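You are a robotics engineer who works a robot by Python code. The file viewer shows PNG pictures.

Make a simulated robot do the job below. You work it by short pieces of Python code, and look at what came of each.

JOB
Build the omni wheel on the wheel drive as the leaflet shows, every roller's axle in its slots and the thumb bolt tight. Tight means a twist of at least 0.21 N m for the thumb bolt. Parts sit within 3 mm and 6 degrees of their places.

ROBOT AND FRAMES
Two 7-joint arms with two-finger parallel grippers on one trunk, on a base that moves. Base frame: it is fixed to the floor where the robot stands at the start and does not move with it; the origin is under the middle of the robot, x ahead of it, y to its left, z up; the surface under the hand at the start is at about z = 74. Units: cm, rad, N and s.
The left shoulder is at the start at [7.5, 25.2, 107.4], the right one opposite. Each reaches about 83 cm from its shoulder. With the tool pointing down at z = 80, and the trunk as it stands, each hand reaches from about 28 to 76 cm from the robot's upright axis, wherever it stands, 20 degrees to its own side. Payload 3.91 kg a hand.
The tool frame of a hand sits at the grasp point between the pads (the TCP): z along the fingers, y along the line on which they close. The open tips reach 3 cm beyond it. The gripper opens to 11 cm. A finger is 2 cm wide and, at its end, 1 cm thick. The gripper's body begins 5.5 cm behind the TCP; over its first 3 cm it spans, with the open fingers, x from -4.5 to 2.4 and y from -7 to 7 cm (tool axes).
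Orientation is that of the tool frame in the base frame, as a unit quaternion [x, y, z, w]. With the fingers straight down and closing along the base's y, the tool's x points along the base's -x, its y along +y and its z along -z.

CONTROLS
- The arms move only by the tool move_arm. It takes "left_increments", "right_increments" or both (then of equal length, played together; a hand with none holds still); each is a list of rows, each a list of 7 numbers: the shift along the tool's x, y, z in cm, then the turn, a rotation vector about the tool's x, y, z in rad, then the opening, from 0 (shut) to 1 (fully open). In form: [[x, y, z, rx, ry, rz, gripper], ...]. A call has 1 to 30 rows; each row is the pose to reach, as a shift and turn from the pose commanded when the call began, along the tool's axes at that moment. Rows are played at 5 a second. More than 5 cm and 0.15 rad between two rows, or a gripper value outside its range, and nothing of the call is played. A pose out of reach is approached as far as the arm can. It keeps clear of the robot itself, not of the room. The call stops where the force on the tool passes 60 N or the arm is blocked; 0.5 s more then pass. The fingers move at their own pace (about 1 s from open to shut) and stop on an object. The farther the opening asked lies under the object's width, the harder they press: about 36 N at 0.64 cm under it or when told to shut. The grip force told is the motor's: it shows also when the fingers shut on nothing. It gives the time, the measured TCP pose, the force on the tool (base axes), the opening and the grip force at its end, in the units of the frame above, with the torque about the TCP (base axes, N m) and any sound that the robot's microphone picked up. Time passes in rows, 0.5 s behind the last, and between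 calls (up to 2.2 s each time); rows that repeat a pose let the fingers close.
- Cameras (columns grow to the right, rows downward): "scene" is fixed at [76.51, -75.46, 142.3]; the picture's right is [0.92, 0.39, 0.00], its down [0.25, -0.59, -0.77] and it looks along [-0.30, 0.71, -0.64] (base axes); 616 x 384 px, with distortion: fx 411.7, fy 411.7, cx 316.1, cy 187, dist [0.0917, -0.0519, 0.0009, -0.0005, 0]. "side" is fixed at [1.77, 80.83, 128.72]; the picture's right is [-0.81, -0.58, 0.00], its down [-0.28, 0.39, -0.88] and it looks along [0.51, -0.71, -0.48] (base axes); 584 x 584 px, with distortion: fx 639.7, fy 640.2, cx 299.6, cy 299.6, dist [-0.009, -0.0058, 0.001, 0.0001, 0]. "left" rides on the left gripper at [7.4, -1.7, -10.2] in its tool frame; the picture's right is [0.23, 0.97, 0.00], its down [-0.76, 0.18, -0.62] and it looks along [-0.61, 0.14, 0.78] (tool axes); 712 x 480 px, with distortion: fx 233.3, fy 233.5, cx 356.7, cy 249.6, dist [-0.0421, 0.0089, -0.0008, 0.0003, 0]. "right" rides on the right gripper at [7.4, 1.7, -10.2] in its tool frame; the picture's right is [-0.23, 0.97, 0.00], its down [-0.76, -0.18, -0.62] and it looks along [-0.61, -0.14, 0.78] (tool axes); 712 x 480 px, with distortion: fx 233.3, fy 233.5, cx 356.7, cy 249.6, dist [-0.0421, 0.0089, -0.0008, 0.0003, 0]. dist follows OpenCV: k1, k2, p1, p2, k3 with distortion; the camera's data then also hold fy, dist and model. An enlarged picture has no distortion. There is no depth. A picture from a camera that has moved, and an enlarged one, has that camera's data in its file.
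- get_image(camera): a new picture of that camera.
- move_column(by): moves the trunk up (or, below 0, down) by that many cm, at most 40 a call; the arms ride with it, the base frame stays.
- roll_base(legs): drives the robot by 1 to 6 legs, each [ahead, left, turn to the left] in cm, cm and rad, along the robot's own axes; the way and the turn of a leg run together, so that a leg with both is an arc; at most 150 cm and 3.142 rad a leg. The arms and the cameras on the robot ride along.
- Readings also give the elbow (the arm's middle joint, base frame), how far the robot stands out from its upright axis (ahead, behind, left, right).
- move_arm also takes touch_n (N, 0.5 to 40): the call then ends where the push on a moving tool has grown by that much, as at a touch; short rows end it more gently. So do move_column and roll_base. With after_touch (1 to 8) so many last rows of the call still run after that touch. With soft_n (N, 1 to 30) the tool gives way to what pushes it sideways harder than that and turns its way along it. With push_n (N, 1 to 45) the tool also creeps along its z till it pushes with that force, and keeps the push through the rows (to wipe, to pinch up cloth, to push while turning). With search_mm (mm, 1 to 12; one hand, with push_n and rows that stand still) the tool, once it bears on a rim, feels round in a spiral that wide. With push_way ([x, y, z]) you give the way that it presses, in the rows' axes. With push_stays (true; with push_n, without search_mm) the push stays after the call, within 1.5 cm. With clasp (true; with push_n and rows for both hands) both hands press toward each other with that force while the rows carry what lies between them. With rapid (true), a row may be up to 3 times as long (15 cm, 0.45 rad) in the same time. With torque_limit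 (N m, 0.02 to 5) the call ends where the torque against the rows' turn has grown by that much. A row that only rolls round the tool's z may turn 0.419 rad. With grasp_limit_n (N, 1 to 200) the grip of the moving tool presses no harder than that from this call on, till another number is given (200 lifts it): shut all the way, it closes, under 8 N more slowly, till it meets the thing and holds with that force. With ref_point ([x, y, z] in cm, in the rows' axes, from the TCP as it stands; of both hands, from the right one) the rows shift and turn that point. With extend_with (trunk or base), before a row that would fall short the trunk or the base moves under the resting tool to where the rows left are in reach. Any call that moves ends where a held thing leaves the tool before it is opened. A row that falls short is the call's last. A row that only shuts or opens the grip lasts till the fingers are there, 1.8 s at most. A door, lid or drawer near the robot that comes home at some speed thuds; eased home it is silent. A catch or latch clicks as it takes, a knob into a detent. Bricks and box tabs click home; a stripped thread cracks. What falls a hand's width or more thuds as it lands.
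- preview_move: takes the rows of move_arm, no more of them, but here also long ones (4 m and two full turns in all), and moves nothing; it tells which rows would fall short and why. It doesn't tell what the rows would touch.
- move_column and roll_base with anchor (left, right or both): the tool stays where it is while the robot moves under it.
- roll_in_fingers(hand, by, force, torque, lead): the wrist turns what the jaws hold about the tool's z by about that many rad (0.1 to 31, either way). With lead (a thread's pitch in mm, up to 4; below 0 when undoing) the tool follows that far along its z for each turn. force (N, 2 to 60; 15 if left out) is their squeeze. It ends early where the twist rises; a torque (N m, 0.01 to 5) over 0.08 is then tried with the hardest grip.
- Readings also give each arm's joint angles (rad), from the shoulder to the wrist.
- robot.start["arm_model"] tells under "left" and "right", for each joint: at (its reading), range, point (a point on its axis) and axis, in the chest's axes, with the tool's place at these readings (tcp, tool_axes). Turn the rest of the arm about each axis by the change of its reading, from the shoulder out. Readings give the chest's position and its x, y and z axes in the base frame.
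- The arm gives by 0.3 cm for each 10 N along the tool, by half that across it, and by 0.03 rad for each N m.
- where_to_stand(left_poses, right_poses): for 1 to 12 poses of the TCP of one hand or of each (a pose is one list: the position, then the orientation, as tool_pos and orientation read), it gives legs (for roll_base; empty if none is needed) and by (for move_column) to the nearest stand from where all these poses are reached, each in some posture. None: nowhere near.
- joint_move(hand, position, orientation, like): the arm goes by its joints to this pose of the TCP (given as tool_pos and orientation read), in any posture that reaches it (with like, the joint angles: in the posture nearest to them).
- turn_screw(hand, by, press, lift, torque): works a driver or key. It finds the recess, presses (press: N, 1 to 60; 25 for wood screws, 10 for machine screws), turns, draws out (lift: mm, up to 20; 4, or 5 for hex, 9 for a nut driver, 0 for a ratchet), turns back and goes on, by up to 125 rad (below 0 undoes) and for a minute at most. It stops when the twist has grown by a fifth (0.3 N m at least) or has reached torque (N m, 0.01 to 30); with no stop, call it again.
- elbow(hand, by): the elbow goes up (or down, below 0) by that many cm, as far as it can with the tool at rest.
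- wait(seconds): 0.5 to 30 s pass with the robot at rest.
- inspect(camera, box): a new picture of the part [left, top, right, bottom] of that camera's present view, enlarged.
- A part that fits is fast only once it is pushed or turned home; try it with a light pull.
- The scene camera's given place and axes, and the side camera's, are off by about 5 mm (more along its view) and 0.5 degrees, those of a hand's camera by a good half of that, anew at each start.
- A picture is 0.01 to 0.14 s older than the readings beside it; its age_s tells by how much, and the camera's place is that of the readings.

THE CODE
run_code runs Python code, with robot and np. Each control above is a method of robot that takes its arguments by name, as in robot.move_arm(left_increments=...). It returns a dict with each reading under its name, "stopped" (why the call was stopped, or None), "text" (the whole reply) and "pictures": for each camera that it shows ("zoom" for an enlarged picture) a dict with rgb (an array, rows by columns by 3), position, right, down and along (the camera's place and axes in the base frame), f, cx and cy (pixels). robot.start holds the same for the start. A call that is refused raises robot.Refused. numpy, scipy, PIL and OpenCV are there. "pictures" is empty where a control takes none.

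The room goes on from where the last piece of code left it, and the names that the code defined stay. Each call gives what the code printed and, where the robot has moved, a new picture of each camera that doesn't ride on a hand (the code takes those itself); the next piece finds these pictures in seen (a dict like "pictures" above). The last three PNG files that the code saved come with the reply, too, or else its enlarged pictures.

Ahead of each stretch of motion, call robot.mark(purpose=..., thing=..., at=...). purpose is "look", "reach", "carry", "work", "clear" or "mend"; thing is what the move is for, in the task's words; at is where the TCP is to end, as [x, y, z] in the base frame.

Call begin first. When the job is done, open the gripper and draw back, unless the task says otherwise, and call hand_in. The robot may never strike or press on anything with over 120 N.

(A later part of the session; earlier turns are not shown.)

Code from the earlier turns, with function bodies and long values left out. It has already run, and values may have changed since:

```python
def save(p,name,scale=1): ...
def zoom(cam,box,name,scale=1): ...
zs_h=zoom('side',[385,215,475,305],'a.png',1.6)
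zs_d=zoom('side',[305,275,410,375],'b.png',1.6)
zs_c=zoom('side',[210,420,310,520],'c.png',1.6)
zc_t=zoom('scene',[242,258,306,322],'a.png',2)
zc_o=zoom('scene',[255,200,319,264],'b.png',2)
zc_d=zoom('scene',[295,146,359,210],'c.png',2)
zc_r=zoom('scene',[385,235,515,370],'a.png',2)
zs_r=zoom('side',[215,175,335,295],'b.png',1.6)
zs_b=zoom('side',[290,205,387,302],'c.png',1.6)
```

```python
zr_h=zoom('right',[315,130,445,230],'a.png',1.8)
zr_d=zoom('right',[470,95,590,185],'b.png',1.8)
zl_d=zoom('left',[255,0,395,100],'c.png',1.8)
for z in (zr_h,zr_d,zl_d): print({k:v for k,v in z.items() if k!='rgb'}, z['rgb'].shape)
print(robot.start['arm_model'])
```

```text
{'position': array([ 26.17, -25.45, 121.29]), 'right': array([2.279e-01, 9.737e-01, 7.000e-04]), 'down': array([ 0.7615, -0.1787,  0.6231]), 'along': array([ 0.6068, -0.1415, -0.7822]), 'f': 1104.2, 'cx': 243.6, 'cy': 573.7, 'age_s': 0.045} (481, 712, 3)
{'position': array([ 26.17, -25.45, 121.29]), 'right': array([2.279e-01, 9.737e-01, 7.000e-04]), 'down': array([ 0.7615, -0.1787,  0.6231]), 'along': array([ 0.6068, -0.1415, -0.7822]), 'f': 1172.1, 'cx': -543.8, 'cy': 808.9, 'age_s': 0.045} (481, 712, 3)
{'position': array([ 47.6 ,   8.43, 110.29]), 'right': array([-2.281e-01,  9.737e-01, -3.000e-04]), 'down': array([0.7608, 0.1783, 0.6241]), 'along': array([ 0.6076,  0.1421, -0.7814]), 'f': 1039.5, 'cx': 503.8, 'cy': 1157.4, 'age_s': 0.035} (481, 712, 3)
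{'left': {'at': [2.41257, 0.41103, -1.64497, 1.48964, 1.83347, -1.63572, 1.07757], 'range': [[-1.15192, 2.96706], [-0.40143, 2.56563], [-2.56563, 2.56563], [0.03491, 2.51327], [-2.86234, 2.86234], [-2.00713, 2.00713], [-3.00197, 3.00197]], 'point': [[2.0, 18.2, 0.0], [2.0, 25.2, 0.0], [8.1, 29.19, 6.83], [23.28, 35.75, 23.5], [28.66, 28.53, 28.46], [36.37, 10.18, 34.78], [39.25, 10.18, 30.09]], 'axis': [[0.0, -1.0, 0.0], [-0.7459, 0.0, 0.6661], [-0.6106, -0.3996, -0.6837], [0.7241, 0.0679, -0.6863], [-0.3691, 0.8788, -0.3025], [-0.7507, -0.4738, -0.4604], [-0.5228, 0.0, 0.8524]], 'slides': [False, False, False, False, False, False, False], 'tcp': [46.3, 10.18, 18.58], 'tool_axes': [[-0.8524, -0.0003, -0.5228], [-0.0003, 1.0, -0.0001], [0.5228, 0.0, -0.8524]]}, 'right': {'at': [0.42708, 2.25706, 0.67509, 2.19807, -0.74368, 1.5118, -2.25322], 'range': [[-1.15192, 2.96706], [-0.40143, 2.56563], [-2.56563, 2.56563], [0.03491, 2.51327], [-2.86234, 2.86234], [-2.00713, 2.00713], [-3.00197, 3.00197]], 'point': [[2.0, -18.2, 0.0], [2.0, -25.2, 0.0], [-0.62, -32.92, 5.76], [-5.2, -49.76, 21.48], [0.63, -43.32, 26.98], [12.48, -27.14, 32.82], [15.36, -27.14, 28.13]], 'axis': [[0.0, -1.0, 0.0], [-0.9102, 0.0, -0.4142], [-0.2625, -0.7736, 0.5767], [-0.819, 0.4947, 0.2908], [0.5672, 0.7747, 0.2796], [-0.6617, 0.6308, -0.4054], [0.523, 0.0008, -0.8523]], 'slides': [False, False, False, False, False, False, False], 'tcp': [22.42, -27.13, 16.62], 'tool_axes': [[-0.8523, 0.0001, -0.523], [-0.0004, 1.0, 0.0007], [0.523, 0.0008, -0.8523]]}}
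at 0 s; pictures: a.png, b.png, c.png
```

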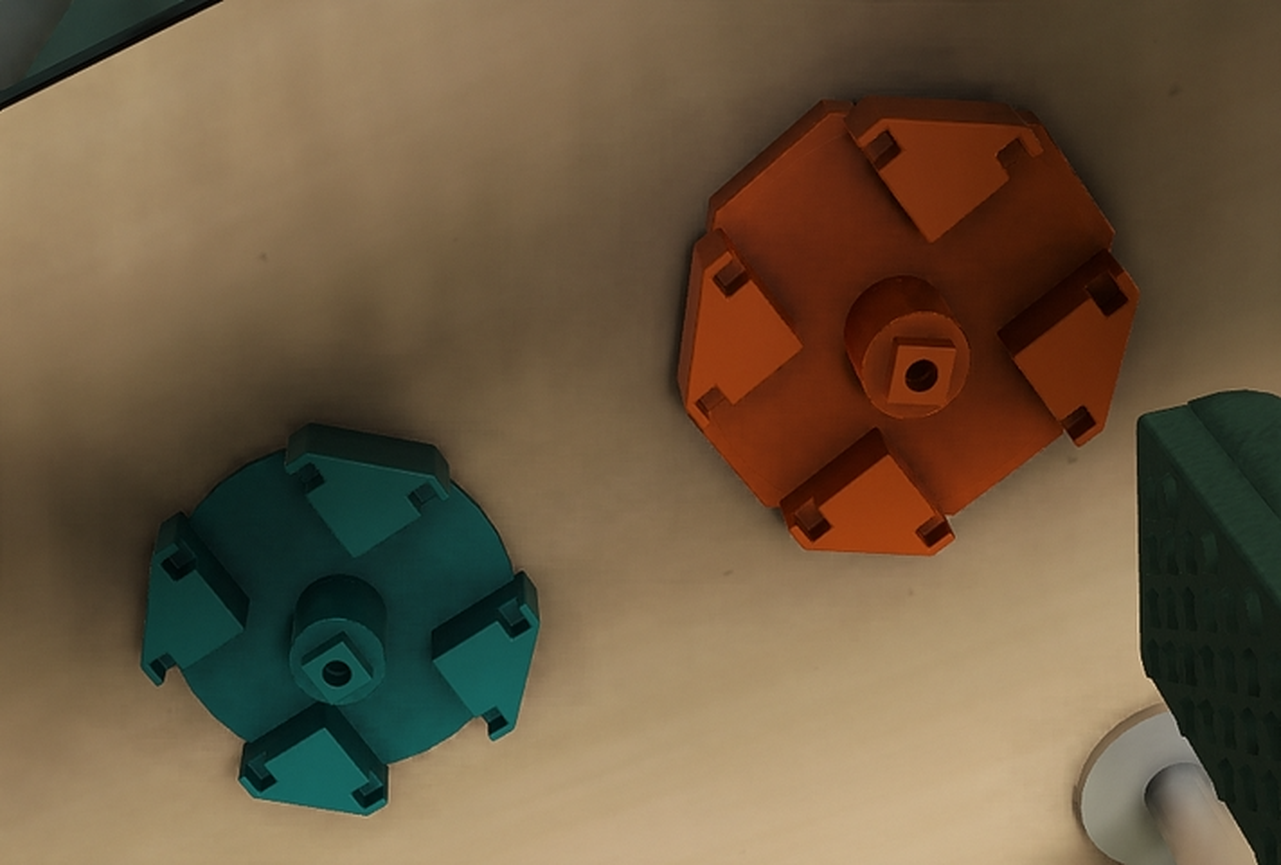

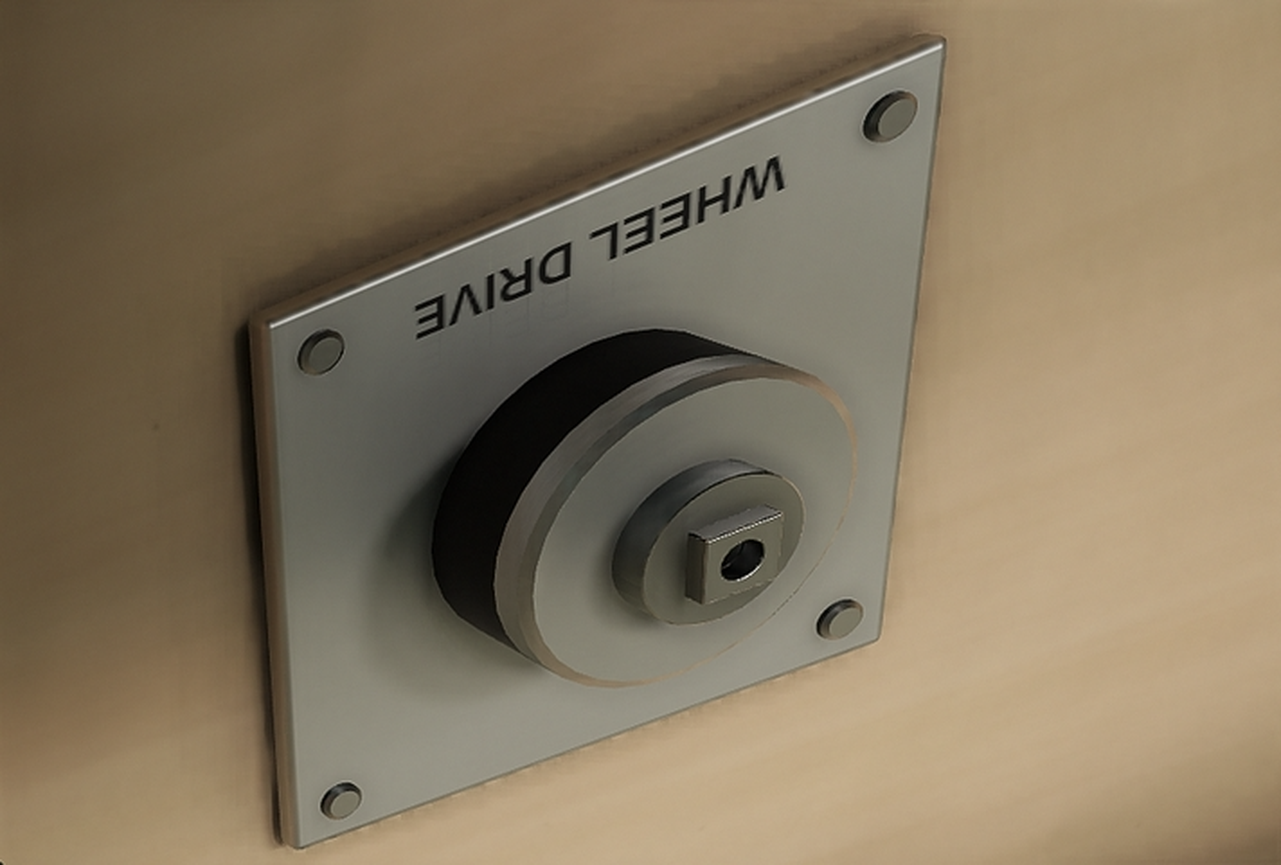

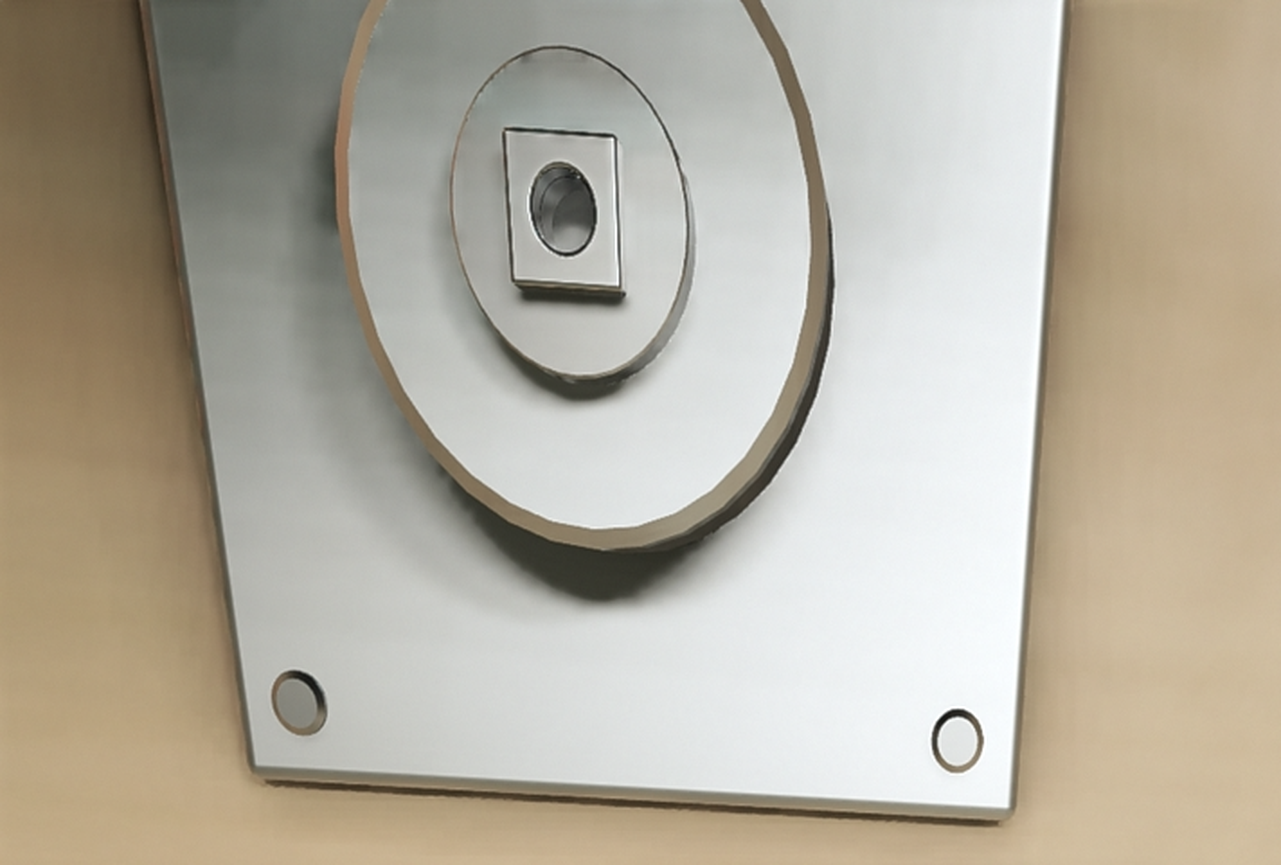

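```python
zc_c=zoom('scene',[315,83,379,147],'a.png',2)
zl_c=zoom('left',[555,0,695,100],'b.png',1.8)
zc_g=zoom('scene',[345,30,430,120],'c.png',2)
```

```text
at 0 s; pictures: a.png, b.png, c.png
```

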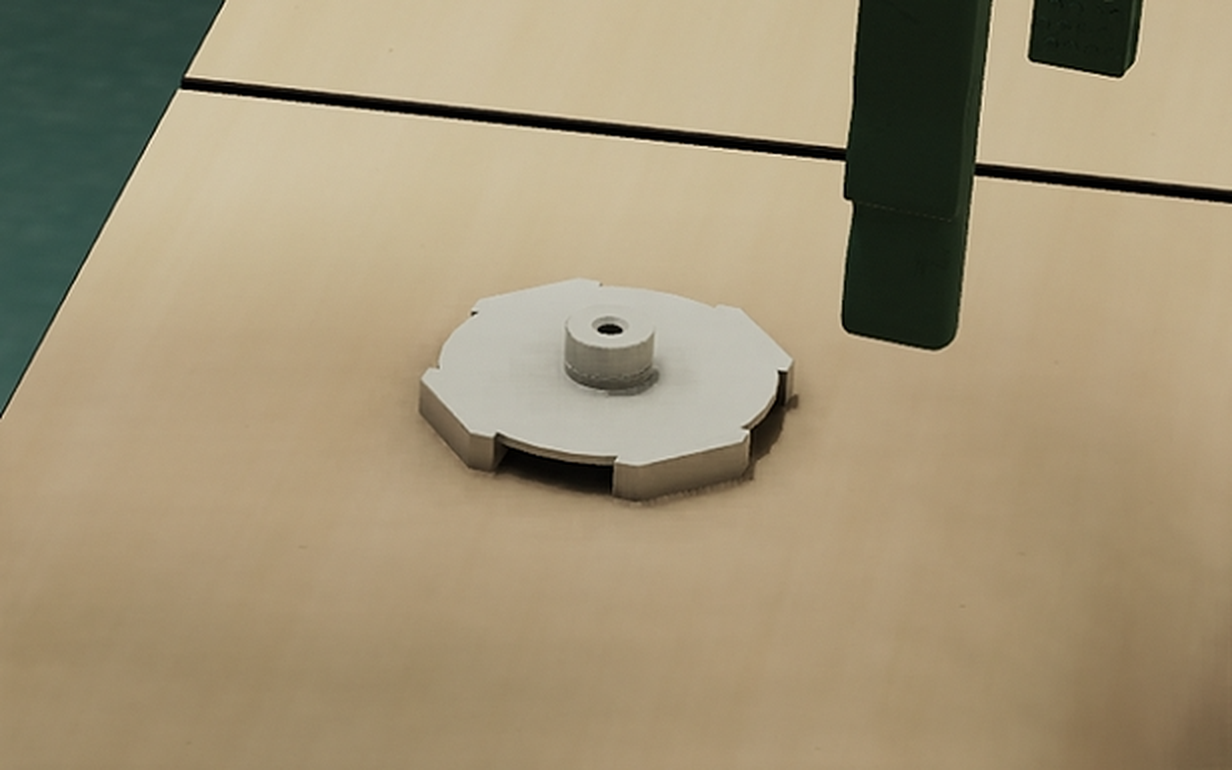

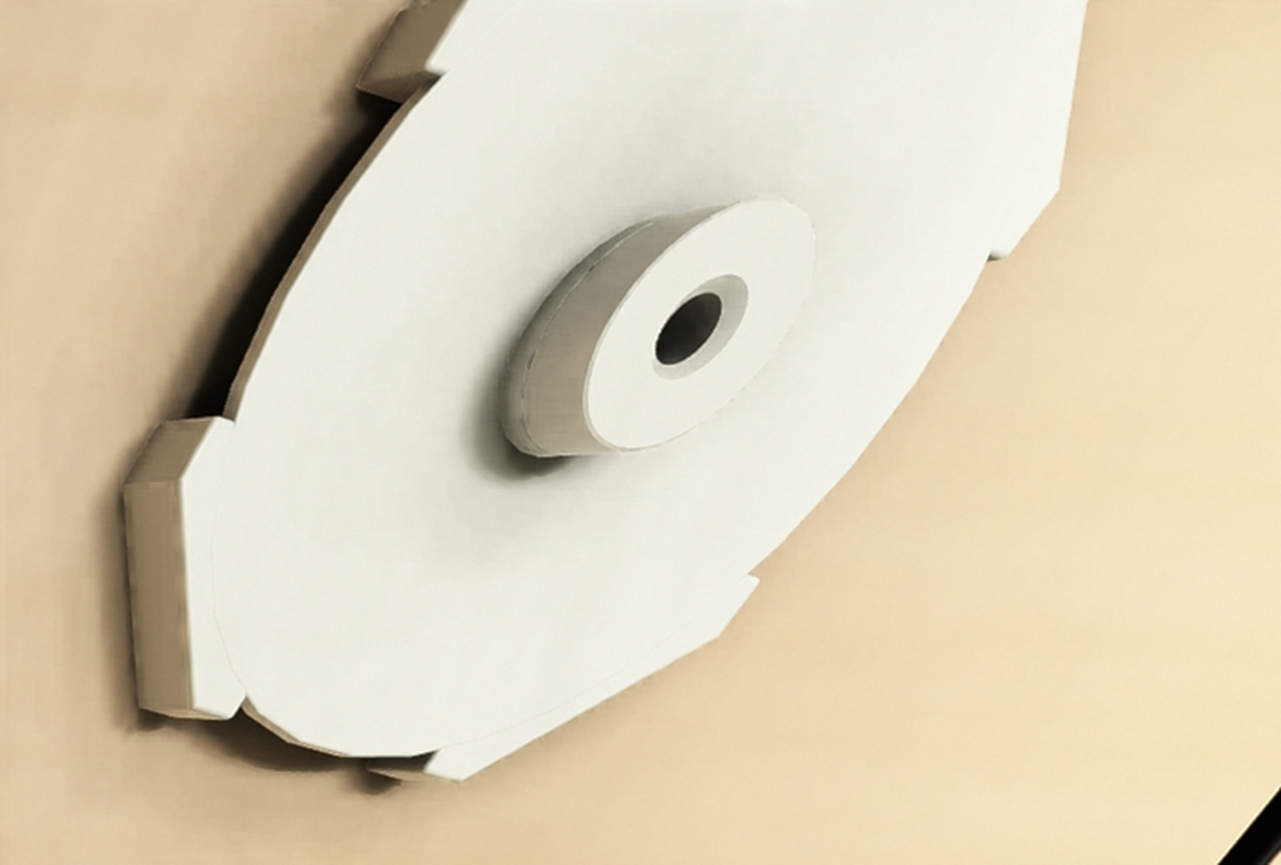

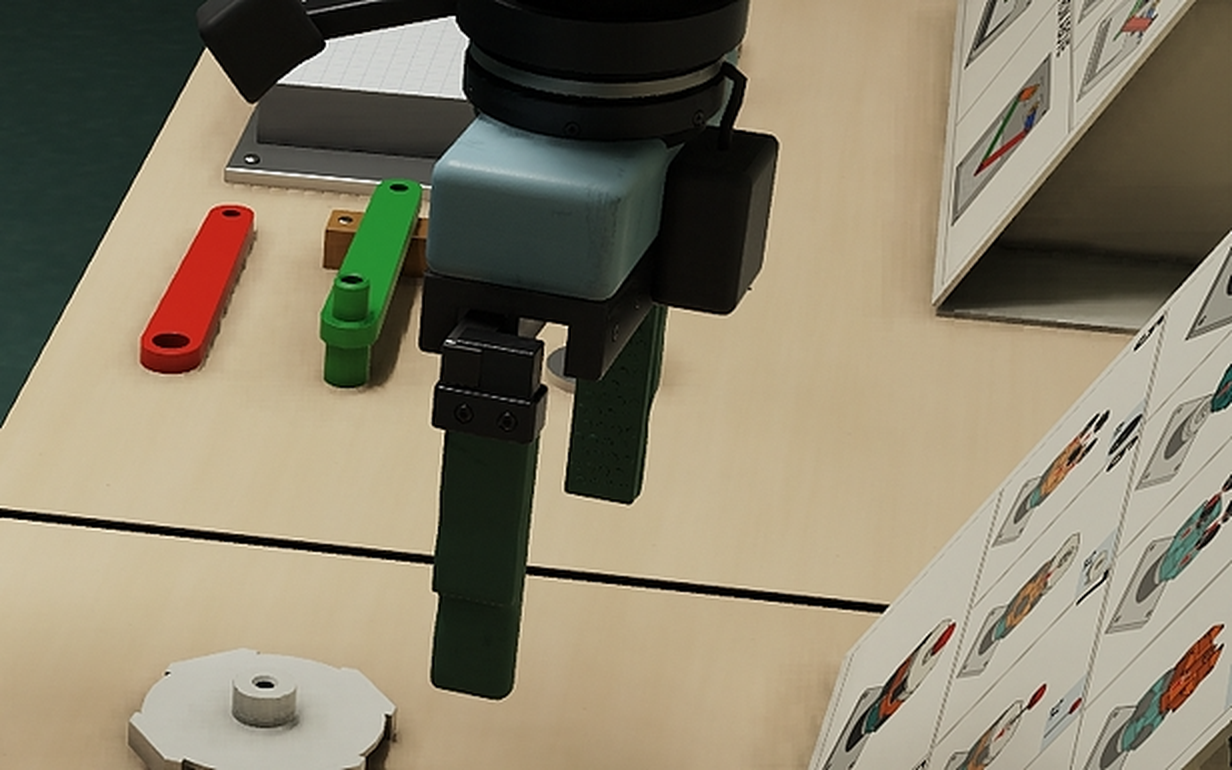

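```python
from scipy.spatial.transform import Rotation as Rot
from scipy.optimize import least_squares
np.set_printoptions(precision=3,suppress=True,linewidth=160)
for n,c in [('zc_t','scene'),('zc_o','scene'),('zc_d','scene'),('zc_r','scene'),('zc_c','scene'),('zc_g','scene'),('zs_h','side'),('zs_d','side'),('zs_c','side'),('zs_r','side'),('zs_b','side'),('zr_h','right'),('zr_d','right'),('zl_d','left'),('zl_c','left')]:
    globals()[n]['cam']=c; globals()[n]['s']={'scene':2,'side':934/584,'right':1281/712,'left':1281/712}[c]
def zoom(cam,box,name=None,scale=None):
    r=robot.inspect(camera=cam,box=[int(round(b)) for b in box]); p=r['pictures']['zoom']
    if scale is None: scale={'scene':2,'side':1.5,'right':2,'left':2}[cam]
    p['cam']=cam; p['s']=scale
    if name: save(p,name,scale)
    return p
CAMS=['scene','side','left','right']
corr={c:np.zeros(6) for c in CAMS}   # in camera axes: shift, rotvec
def campose(p,cr=None):
    cr=corr if cr is None else cr
    if '_R' not in p:
        M=np.array([p['right'],p['down'],p['along']]).T
        U,_,Vt=np.linalg.svd(M); p['_R']=U@Vt
    R=p['_R']; d=cr[p['cam']]
    return np.array(p['position'])+R@d[:3], R@Rot.from_rotvec(d[3:]).as_matrix()
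def proj(p,X,cr=None):
    C,R=campose(p,cr); Y=(np.asarray(X,float)-C)@R
    uv=np.stack([p['f']*Y[...,0]/Y[...,2]+p['cx'],p['f']*Y[...,1]/Y[...,2]+p['cy']],-1)
    return uv*p['s']
def ray(p,uv,cr=None):
    C,R=campose(p,cr); u,v=np.array(uv)/p['s']
    d=R@np.array([(u-p['cx'])/p['f'],(v-p['cy'])/p['f'],1]); return C,d/np.linalg.norm(d)
def onz(p,uv,z):
    C,d=ray(p,uv); return C+d*(z-C[2])/d[2]
def tri(obs,cr=None):
    A=np.zeros((3,3));b=np.zeros(3);rs=[]
    for p,uv in obs:
        C,d=ray(p,uv,cr); M=np.eye(3)-np.outer(d,d); A+=M;b+=M@C; rs.append((M,C))
    X=np.linalg.solve(A,b); return X,[round(float(np.linalg.norm(M@(X-C))),3) for M,C in rs]
OBS={
't_h':[(zc_t,(610,281)),(zs_h,(528,215)),(zr_h,(337,673))],
't_1':[(zc_t,(527,250)),(zs_h,(603,329)),(zr_h,(358,557))],
't_2':[(zc_t,(732,257)),(zs_h,(425,310)),(zr_h,(433,659))],
't_3':[(zc_t,(709,431)),(zs_h,(443,243)),(zr_h,(326,727))],
't_4':[(zc_t,(497,424)),(zs_h,(618,263)),(zr_h,(244,628))],
'o_h':[(zc_o,(607,274)),(zs_h,(415,495)),(zr_h,(922,375))],
'o_1':[(zc_o,(517,273)),(zs_h,(512,619)),(zr_h,(932,242))],
'o_2':[(zc_o,(698,262)),(zs_h,(315,609)),(zr_h,(1014,358))],
'o_3':[(zc_o,(707,392)),(zs_h,(305,527)),(zr_h,(887,455))],
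'o_4':[(zc_o,(521,405)),(zs_h,(497,536)),(zr_h,(802,348))],
'd_h':[(zc_d,(627,209)),(zs_d,(476,264)),(zr_d,(742,559)),(zl_d,(563,208))],
'd_1':[(zc_d,(455,223)),(zs_d,(635,702)),(zr_d,(893,116))],
'd_2':[(zc_d,(886,284)),(zs_d,(96,567)),(zr_d,(842,620)),(zl_d,(957,739))],
'd_3':[(zc_d,(806,563)),(zs_d,(308,314)),(zr_d,(343,802)),(zl_d,(297,700))],
'd_4':[(zc_d,(345,493)),(zs_d,(817,430)),(zr_d,(323,353))],
'c_h':[(zc_c,(610,325)),(zs_c,(471,369)),(zl_c,(700,326))],
'b_t':[(zc_d,(1028,696)),(zs_b,(456,221))],
'r_1':[(zc_r,(485,41)),(zs_r,(385,661))],
'r_2':[(zc_r,(329,561)),(zs_r,(892,371))],
}
for k,o in OBS.items(): print(k,*tri(o))
def BA(OBS,extra=None):
    keys=list(OBS); X0=np.array([tri(OBS[k])[0] for k in keys])
    def res(x):
        cr={c:x[6*i:6*i+6] for i,c in enumerate(CAMS)}; X=x[24:].reshape(-1,3); r=[]
        for c in CAMS:
            s=np.array([.4,.4,.7,.007,.007,.007])*(1 if c in('scene','side') else .55); r+=list(cr[c]/s)
        for k,P in zip(keys,X):
            for p,uv in OBS[k]: r+=list((proj(p,P,cr)-uv)/2.0)
        if extra: r+=list(extra(dict(zip(keys,X)),cr))
        return np.array(r)
    s=least_squares(res,np.r_[np.concatenate([corr[c] for c in CAMS]),X0.ravel()],x_scale='jac')
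    cov=np.linalg.inv(s.jac.T@s.jac); sd=np.sqrt(np.diag(cov))
    return {c:s.x[6*i:6*i+6] for i,c in enumerate(CAMS)},dict(zip(keys,s.x[24:].reshape(-1,3))),dict(zip(keys,sd[24:].reshape(-1,3))),s
def ex(P,cr):
    r=[]
    for g in 'tod':
        z=np.array([P[f'{g}_{i}'][2] for i in range(1,5)]); r+=list((z-z.mean())/.01)
    r.append((P['r_1'][2]-P['r_2'][2])/.02)
    return r
cr,P,SD,s=BA(OBS,ex); corr.update(cr); print(cr,s.cost)
for k in P: print(k,P[k],SD[k],tri(OBS[k])[1])
```

```text
t_h [ 48.99  -33.004  77.59 ] [0.577, 0.191, 0.485]
t_1 [ 46.794 -31.964  76.09 ] [0.592, 0.215, 0.47]
t_2 [ 49.969 -30.806  76.083] [0.578, 0.196, 0.509]
t_3 [ 51.161 -33.987  76.114] [0.564, 0.215, 0.44]
t_4 [ 47.964 -35.197  76.086] [0.621, 0.215, 0.462]
o_h [ 44.527 -18.465  78.356] [0.64, 0.226, 0.537]
o_1 [ 42.214 -17.779  76.882] [0.663, 0.23, 0.528]
o_2 [ 45.218 -16.179  76.855] [0.649, 0.234, 0.522]
o_3 [ 46.854 -19.163  76.836] [0.616, 0.198, 0.524]
o_4 [ 43.872 -20.792  76.863] [0.627, 0.193, 0.519]
d_h [45.357  3.802 79.804] [0.755, 0.247, 0.566, 0.207]
d_1 [39.618  7.864 74.949] [0.757, 0.267, 0.66]
d_2 [49.416  9.616 74.938] [0.741, 0.265, 0.582, 0.235]
d_3 [51.187 -0.253 74.996] [0.679, 0.245, 0.571, 0.192]
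d_4 [41.354 -2.006 75.02 ] [0.716, 0.252, 0.607]
c_h [38.464 37.469 76.5  ] [0.761, 0.171, 0.597]
b_t [ 59.683 -11.987  83.982] [0.268, 0.268]
r_1 [74.089 -8.422 74.973] [0.208, 0.208]
r_2 [ 74.125 -32.18   75.033] [0.119, 0.119]
{'scene': array([-0.07 ,  0.028, -0.614, -0.001, -0.008, -0.005]), 'side': array([ 0.236,  0.253,  0.413, -0.001, -0.001, -0.004]), 'left': array([ 0.006, -0.037,  0.03 , -0.   , -0.001,  0.003]), 'right': array([ 0.112,  0.098, -0.096, -0.002,  0.   ,  0.003])} 11.72285692552969
t_h [ 48.875 -33.129  77.341] [0.205 0.203 0.257] [0.007, 0.019, 0.019]
t_1 [ 46.673 -32.11   75.835] [0.204 0.2   0.261] [0.024, 0.023, 0.03]
t_2 [ 49.847 -30.915  75.837] [0.206 0.198 0.261] [0.001, 0.03, 0.03]
t_3 [ 51.057 -34.119  75.837] [0.209 0.206 0.261] [0.014, 0.031, 0.027]
t_4 [ 47.865 -35.346  75.834] [0.206 0.209 0.261] [0.04, 0.038, 0.015]
o_h [ 44.32  -18.522  78.193] [0.194 0.173 0.249] [0.006, 0.012, 0.007]
o_1 [ 42.002 -17.847  76.692] [0.194 0.173 0.253] [0.009, 0.005, 0.012]
o_2 [ 44.997 -16.228  76.69 ] [0.195 0.172 0.253] [0.003, 0.025, 0.023]
o_3 [ 46.65  -19.212  76.687] [0.197 0.176 0.253] [0.029, 0.027, 0.029]
o_4 [ 43.676 -20.863  76.688] [0.196 0.177 0.253] [0.03, 0.026, 0.019]
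d_h [45.122  3.795 79.738] [0.192 0.172 0.243] [0.011, 0.011, 0.008, 0.004]
d_1 [39.292  7.812 74.926] [0.194 0.184 0.256] [0.011, 0.005, 0.009]
d_2 [49.168  9.604 74.925] [0.2   0.186 0.257] [0.012, 0.011, 0.003, 0.015]
d_3 [50.964 -0.261 74.927] [0.201 0.176 0.256] [0.01, 0.031, 0.017, 0.012]
d_4 [41.07  -2.045 74.928] [0.193 0.17  0.256] [0.006, 0.007, 0.002]
c_h [37.929 37.457 76.363] [0.211 0.259 0.265] [0.006, 0.001, 0.007]
b_t [ 59.178 -11.831  83.622] [0.209 0.18  0.234] [0.006, 0.006]
r_1 [73.605 -8.262 74.565] [0.255 0.203 0.27 ] [0.044, 0.044]
r_2 [ 73.884 -32.181  74.563] [0.26  0.223 0.271] [0.046, 0.046]
at 0 s; pictures: none, as the robot has not moved
```

```python
def Rz(a): c,s=np.cos(a),np.sin(a); return np.array([[c,-s,0],[s,c,0],[0,0,1]])
def sq(g):
    Q=np.array([P[f'{g}_{i}'] for i in range(1,5)]); c=Q.mean(0); d=Q-c
    a=np.angle(np.sum(np.exp(4j*(np.arctan2(d[:,1],d[:,0])-np.pi/4))))/4
    return c,a,np.linalg.norm(d,axis=1).mean()/2**.5
for g in 'tod': c,a,h=sq(g); print(g,c,np.degrees(a),h)
ct,at,_=sq('t'); co,ao,_=sq('o'); cd,ad,_=sq('d')
loc=lambda X,c,a:(X-c)@Rz(a)
print('teal top')
for uv in [(856,259),(892,260),(860,229),(892,230),(906,261),(906,232),(787,123),(748,122),(748,131),(784,132),(782,161),(744,161),(696,537),(736,538),(733,572),(692,573),(691,583),(735,584),(438,527),(480,528),(433,563),(475,564)]:
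    print(uv,loc(onz(zc_t,uv,ct[2]),ct,at))
print('spigot')
for uv in [(574,249),(653,251),(646,316),(567,312)]: print(loc(onz(zc_t,uv,P['t_h'][2]),ct,at))
print('drive spigot')
for uv in [(504,128),(616,135),(622,288),(513,281)]: print(loc(onz(zl_d,uv,P['d_h'][2]),cd,ad))
def zat(p,uv,xy):
    C,d=ray(p,uv); t=np.dot(np.array(xy[:2])-C[:2],d[:2])/np.dot(d[:2],d[:2]); return C+t*d
# slot depth
A=onz(zs_h,(644,540),co[2]); print('slot floor',zat(zs_h,(642,573),A)-A, 'block bottom',zat(zs_h,(639,622),A)-A)
A=onz(zs_h,(336,234),ct[2]); print('slot floor',zat(zs_h,(334,263),A)-A)
A=onz(zs_h,(626,392),ct[2]); print('table',zat(zs_h,(621,479),A))
A=onz(zs_d,(667,754),74.72); print('table',zat(zs_d,(665,790),A))
print('board',zat(zs_r,(385,685),P['r_1']))
# rollers
RL=[((511,88),(624,121)),((479,203),(598,238)),((445,329),(568,368)),((405,468),(536,512)),((705,145),(825,179)),((683,264),(807,302)),((658,397),(789,440)),((630,546),(768,593))]
RS=[(416,560),(547,487),(672,417),(790,353),(205,497),(340,426),(467,360),(588,299)]
for (a,b),c in zip(RL,RS):
    X,e=tri([(zc_r,a),(zs_r,c)]); Y=onz(zc_r,b,X[2]); print(X,e,(X+Y)/2,np.linalg.norm(X-Y),np.degrees(np.arctan2(*(Y-X)[1::-1])))
z1=zoom('scene',[405,290,465,350],'a.png'); z2=zoom('side',[215,195,312,292],'b.png',2)
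z3=zoom('side',[485,15,582,112],'c.png',1.5)
```

```text
t [ 48.86  -33.123  75.836] 20.642542226471463 1.7105930585039126
o [ 44.331 -18.538  76.689] 28.86066261463196 1.7082393712371768
d [45.123  3.778 74.926] 10.262667067907469 5.016684311370926
teal top
(856, 259) [3.737 1.783 0.   ]
(892, 260) [4.33  1.792 0.   ]
(860, 229) [3.747 2.397 0.   ]
(892, 230) [4.277 2.403 0.   ]
(906, 261) [4.561 1.783 0.   ]
(906, 232) [4.512 2.373 0.   ]
(787, 123) [2.314 4.552 0.   ]
(748, 122) [1.655 4.541 0.   ]
(748, 131) [1.676 4.35  0.   ]
(784, 132) [2.284 4.358 0.   ]
(782, 161) [2.313 3.744 0.   ]
(744, 161) [1.678 3.713 0.   ]
(696, 537) [ 1.735 -3.686  0.   ]
(736, 538) [ 2.361 -3.674  0.   ]
(733, 572) [ 2.382 -4.292  0.   ]
(692, 573) [ 1.749 -4.342  0.   ]
(691, 583) [ 1.755 -4.522  0.   ]
(735, 584) [ 2.437 -4.507  0.   ]
(438, 527) [-2.318 -3.702  0.   ]
(480, 528) [-1.659 -3.688  0.   ]
(433, 563) [-2.293 -4.36   0.   ]
(475, 564) [-1.638 -4.346  0.   ]
spigot
[-0.653  0.595  1.505]
[0.622 0.618 1.505]
[ 0.668 -0.66   1.505]
[-0.597 -0.644  1.505]
drive spigot
[-0.613 -0.611  4.811]
[-0.618  0.659  4.811]
[0.646 0.669 4.811]
[ 0.648 -0.613  4.811]
slot floor [-0.035 -0.014 -0.651] block bottom [-0.087 -0.034 -1.624]
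slot floor [-0.016 -0.007 -0.628]
table [ 44.998 -29.728  74.022]
table [38.204  8.592 73.992]
board [73.598 -8.268 73.893]
[ 75.066 -11.443  75.831] [0.027, 0.027] [ 77.134 -11.412  75.831] 4.136524406360193 0.8578789256847921
[ 75.155 -17.253  75.814] [0.003, 0.003] [ 77.219 -17.198  75.814] 4.130639013718525 1.5180739934696204
[ 75.242 -23.088  75.851] [0.01, 0.01] [ 77.286 -23.046  75.851] 4.0895746183881485 1.198743466069081
[ 75.269 -28.887  75.852] [0.006, 0.006] [ 77.341 -28.845  75.852] 4.14585048687689 1.1608132447966493
[ 82.077 -11.375  75.83 ] [0.008, 0.008] [ 84.158 -11.326  75.83 ] 4.163106324037324 1.337175219180045
[ 82.159 -17.176  75.884] [0.007, 0.007] [ 84.213 -17.15   75.884] 4.107133159168628 0.7117675715226636
[ 82.244 -22.999  75.901] [0.007, 0.007] [ 84.304 -22.99   75.901] 4.119699595082112 0.24656864543900606
[ 82.319 -28.85   75.883] [0.005, 0.005] [ 84.378 -28.823  75.883] 4.11838449264884 0.7674432563493414
at 0 s; pictures: a.png, b.png, c.png
```

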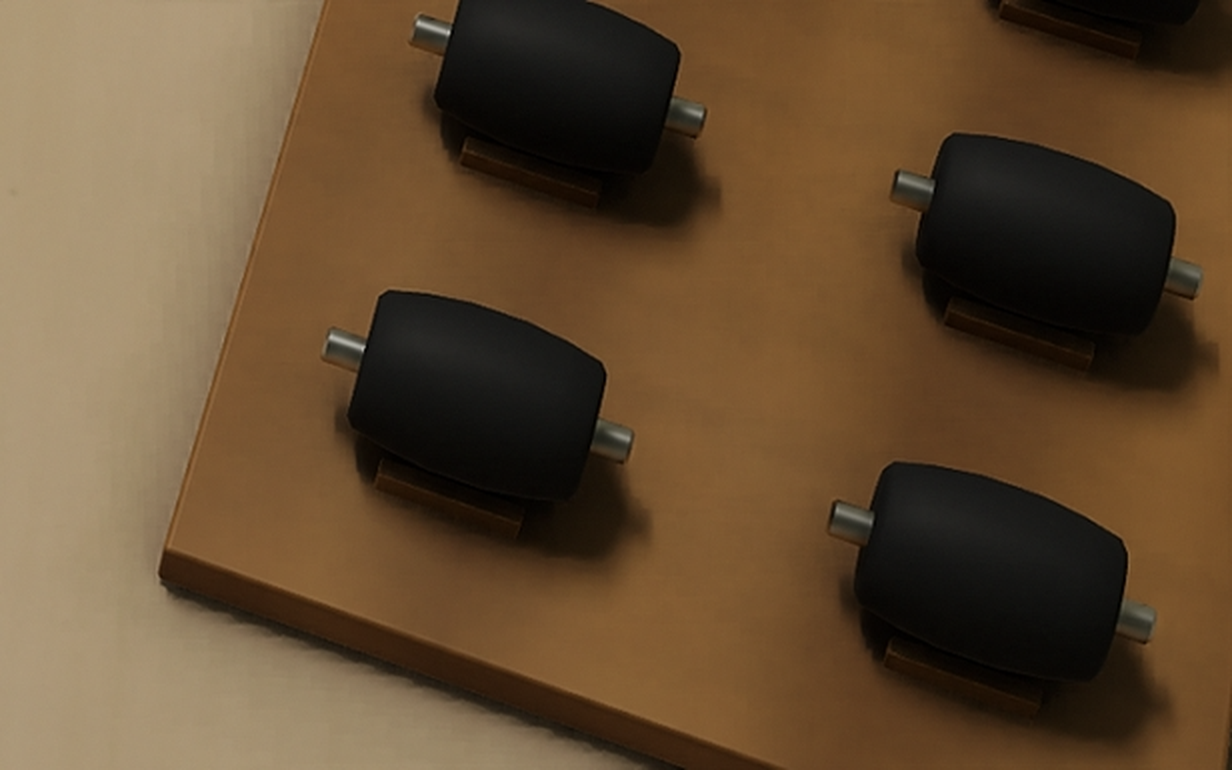

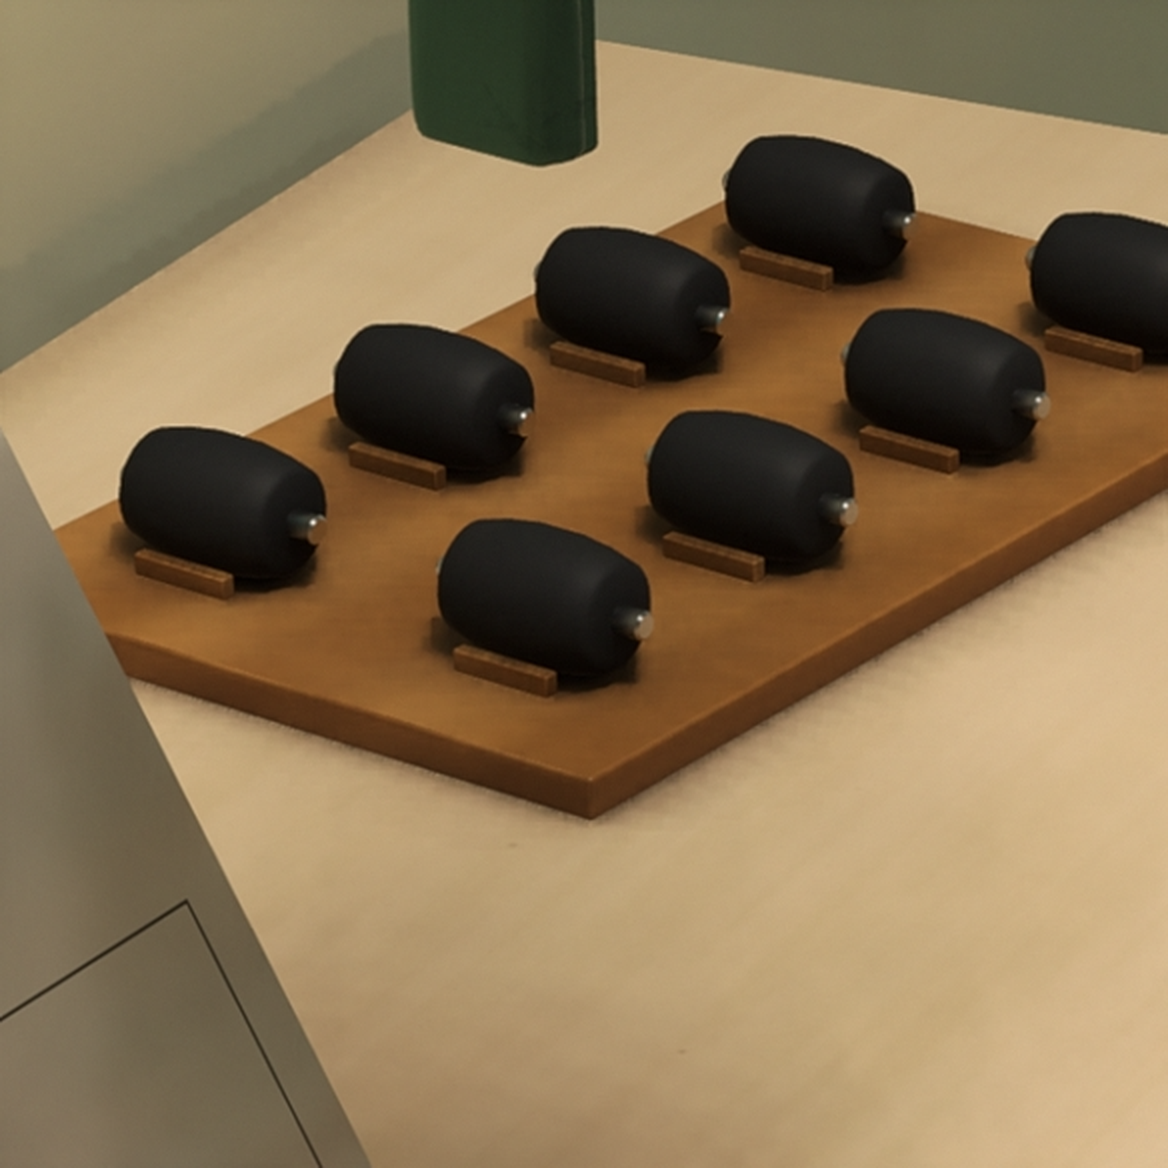

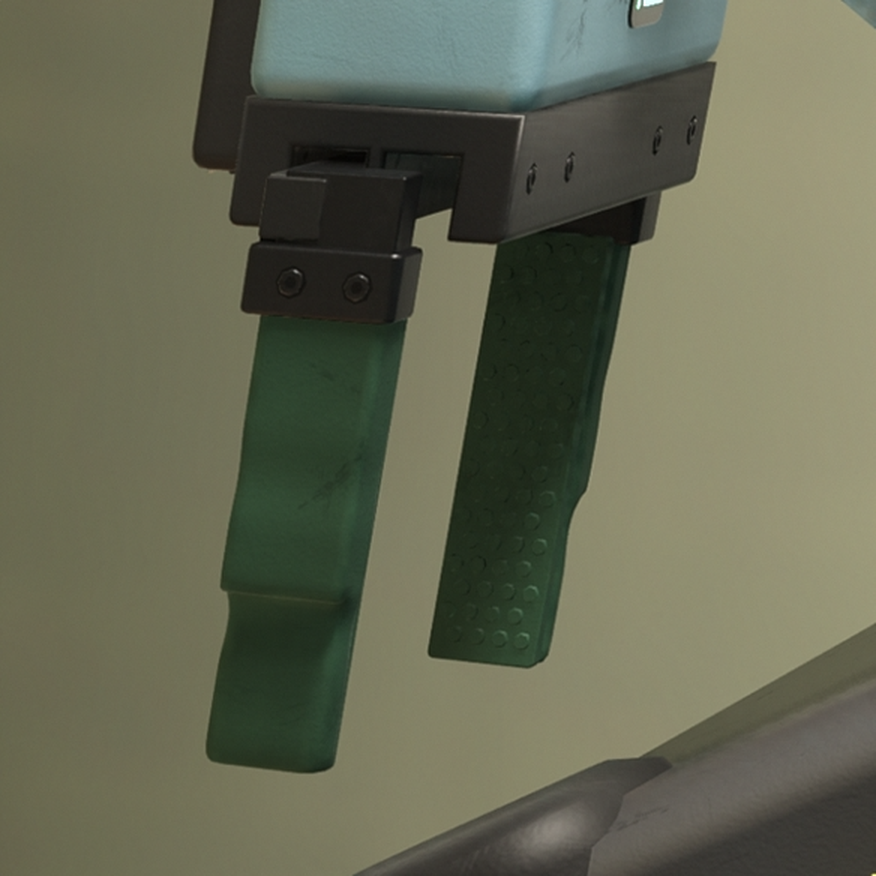

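```python
sc=zoom('scene',[0,0,616,384],'a.png'); sd=zoom('side',[0,0,584,584],'b.png',1.6)
R0=np.diag([-1.,1,-1])
def Q(yaw): return list(Rot.from_matrix(Rz(np.radians(yaw))@R0).as_quat())
def pose(p,yaw): return [float(v) for v in list(p)+Q(yaw)]
rp=[pose([84.4,-28.8,78],1),pose([84.2,-11.3,78],1),pose([84.4,-28.8,86],1),pose([48.9,-33.1,78],20),pose([44.3,-18.5,78],29),pose([41.1,3.1,83],-80),pose([44.4,7.8,83],10),pose([49,4.5,83],-80),pose([42,6,86],-35),pose([43,0.5,86],55),pose([45.1,3.8,100],0)]
print(robot.where_to_stand(right_poses=rp))
print(robot.where_to_stand(right_poses=rp,left_poses=[pose([37.9,37.5,78],0),pose([45.1,3.8,88],0)]))
```

```text
{'stopped': None, 'text': 'legs: [[22.5, -7.5, 0.0], [0.0, 0.0, 0.262]]\nby: 10.0', 'legs': [[22.5, -7.5, 0.0], [0.0, 0.0, 0.262]], 'by': 10.0, 'pictures': {}}
{'stopped': None, 'text': 'legs: [[22.5, -7.5, 0.0], [0.0, 0.0, 0.262]]\nby: 10.0', 'legs': [[22.5, -7.5, 0.0], [0.0, 0.0, 0.262]], 'by': 10.0, 'pictures': {}}
at 0 s; pictures: scene, side, a.png, b.png
```

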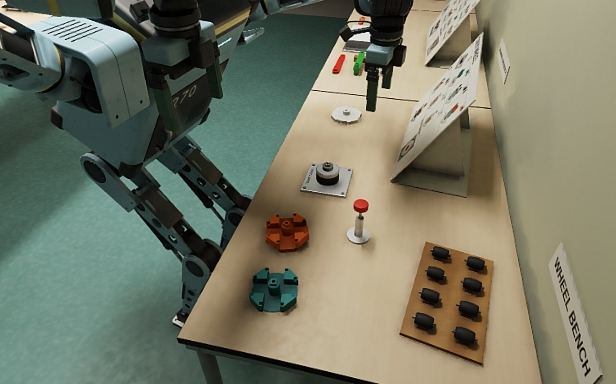

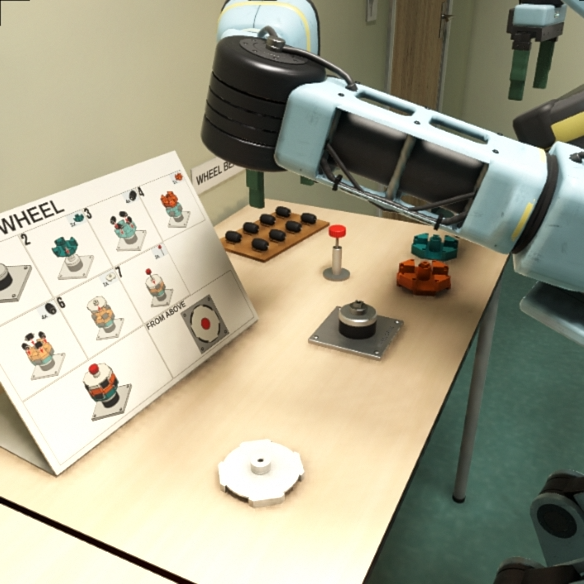

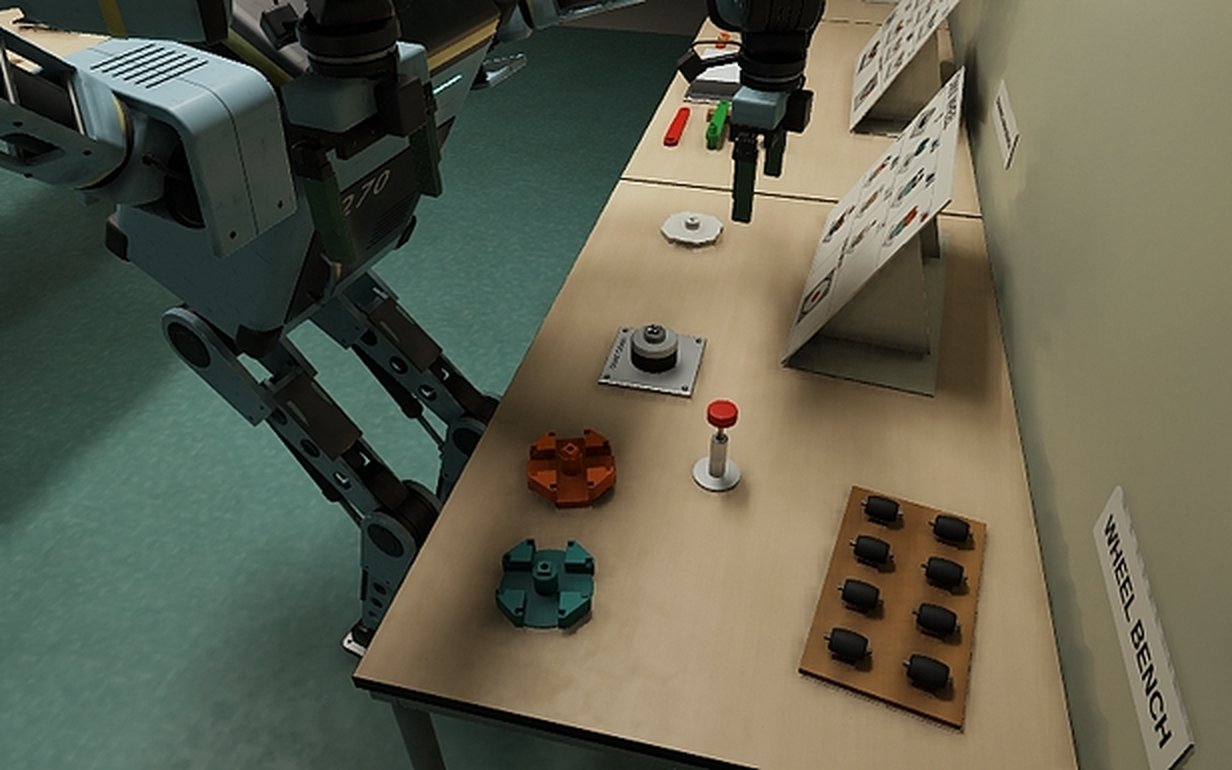

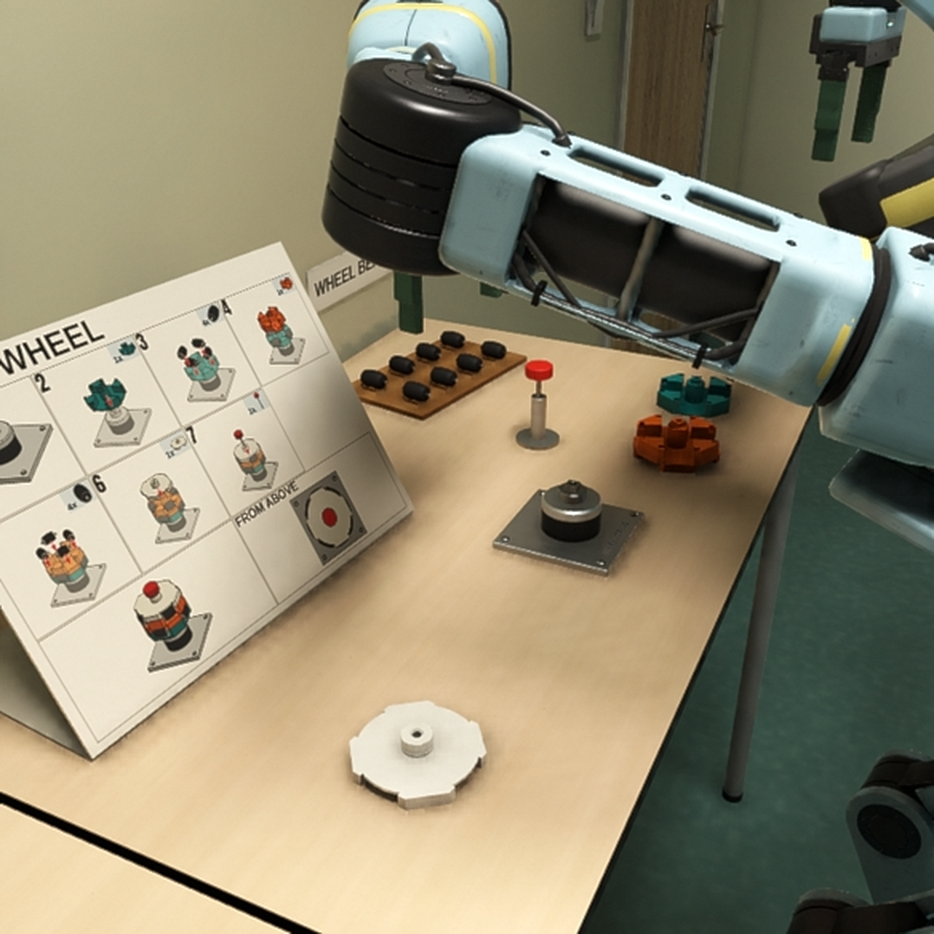

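```python
for n,uv in dict(fl=(621,178),fr=(353,678),bl=(981,217),br=(1078,765),lf=(782,364),lb=(935,395),re=(790,768)).items(): print(n,onz(sc,uv,74))
print('leaflet',tri([(sc,(951,199)),(sd,(279,243))]),onz(sd,(91,758),74),onz(sd,(413,512),74),'leg',onz(sd,(733,798),0))
print('knees',tri([(sc,(467,440)),(sd,(884,832))]),tri([(sc,(385,538)),(sd,(884,832))]))
AM=robot.start['arm_model']
def fk(h,q):
    m=AM[h]; R=np.eye(3); t=np.zeros(3); pts=[]
    for i in range(7):
        p=np.array(m['point'][i]); a=np.array(m['axis'][i]); a=a/np.linalg.norm(a)
        pts.append(R@p+t)
        Ri=Rot.from_rotvec(a*(q[i]-m['at'][i])).as_matrix()
        t=R@(p-Ri@p)+t; R=R@Ri
    return R@np.array(m['tcp'])+t, R@np.array(m['tool_axes']).T, np.array(pts)
S=robot.start; CP=np.array(S['chest position']); CR=np.array(S['chest axes']).T
for h in('left','right'):
    p,R,pts=fk(h,S[h+'_joint angles']); print(CP+CR@p); print(CP+pts@CR.T)
    print(np.linalg.norm(pts[3]-pts[1]),np.linalg.norm(pts[5]-pts[3]),np.linalg.norm(p-pts[5]))
def prev(h,targets,st=S):
    p0=np.array(st[h+'_tool_pos']); Rc=Rot.from_quat(st[h+'_orientation']).as_matrix(); rows=[]
    for p,y in targets:
        rows.append(list(Rc.T@(np.array(p)-p0))+list(Rot.from_matrix(Rc.T@Rz(np.radians(y))@R0).as_rotvec())+[1])
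    return robot.preview_move(**{h+'_increments':[[float(v) for v in r] for r in rows]})['text']
for t in [([77.3,-28.8,78],1),([77.1,-11.4,78],1),([84.4,-28.8,78],1),([84.2,-11.3,78],1)]: print(t,prev('right',[t]))
print(robot.where_to_stand(right_poses=rp[:3])['text'])
print(robot.where_to_stand(right_poses=rp[:10])['text'])
```

```text
fl [19.606 50.466 74.   ]
fr [ 37.552 -48.634  74.   ]
bl [80.302 61.192 74.   ]
br [ 97.157 -31.263  74.   ]
lf [60.569 10.177 74.   ]
lb [79.751 11.761 74.   ]
re [ 75.53 -40.93  74.  ]
leaflet (array([ 75.546,  11.242, 100.36 ]), [0.054, 0.054]) [57.48  51.589 74.   ] [60.61   9.871 74.   ] leg [ 38.745 -44.614   0.   ]
knees (array([12.262,  1.267, 50.231]), [2.103, 2.103]) (array([  9.804, -12.927,  39.487]), [2.288, 2.288])
[ 54.995  10.135 100.011]
[[  7.495  18.14  107.324]
 [  7.495  25.14  107.324]
 [ 16.264  29.139 109.95 ]
 [ 37.917  35.721 116.211]
 [ 45.106  28.512 117.634]
 [ 55.006  10.176 119.012]
 [ 55.007  10.164 113.508]]
33.41243630256247 30.86116331393507 19.00118154220963
[ 33.629 -27.188 110.86 ]
[[  7.495 -18.26  107.324]
 [  7.495 -25.26  107.324]
 [  8.268 -32.98  113.604]
 [ 12.569 -49.821 129.402]
 [ 20.417 -43.389 131.056]
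 [ 33.586 -27.218 129.866]
 [ 33.601 -27.212 124.363]]
33.41293161385931 30.868145484680422 19.00641207578518
([77.3, -28.8, 78], 1) right hand would fall short: row 1 (row 1: joint 2 at its end (1 is at the shoulder); short by 15.4 cm and 0.0 rad; no clear posture reaches the last pose from here; it does with the base 10.0 cm ahead and 0.0 to the left and the trunk moved by -15.0; with extend_with the robot looks for a place from which the rows are in reach)
([77.1, -11.4, 78], 1) right hand would fall short: row 1 (row 1: joint 2 at its end (1 is at the shoulder); short by 24.9 cm and 0.0 rad; no clear posture reaches the last pose from here; it does with the base 10.0 cm ahead and 0.0 to the left and the trunk moved by -15.0; with extend_with the robot looks for a place from which the rows are in reach)
([84.4, -28.8, 78], 1) right hand would fall short: row 1 (row 1: joint 2 at its end (1 is at the shoulder); short by 23.2 cm and 0.0 rad; no clear posture reaches the last pose from here; it does with the base 20.0 cm ahead and 0.0 to the left; with extend_with the robot looks for a place from which the rows are in reach)
([84.2, -11.3, 78], 1) right hand would fall short: row 1 (row 1: joint 2 at its end (1 is at the shoulder); short by 31.5 cm and 0.0 rad; no clear posture reaches the last pose from here; it does with the base 20.0 cm ahead and 0.0 to the left; with extend_with the robot looks for a place from which the rows are in reach)
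legs: [[22.5, 0.0, 0.0], [0.0, 0.0, 0.262]]
by: 0.0
legs: [[22.5, -7.5, 0.0], [0.0, 0.0, 0.262]]
by: 10.0
at 0 s; pictures: scene, side
```

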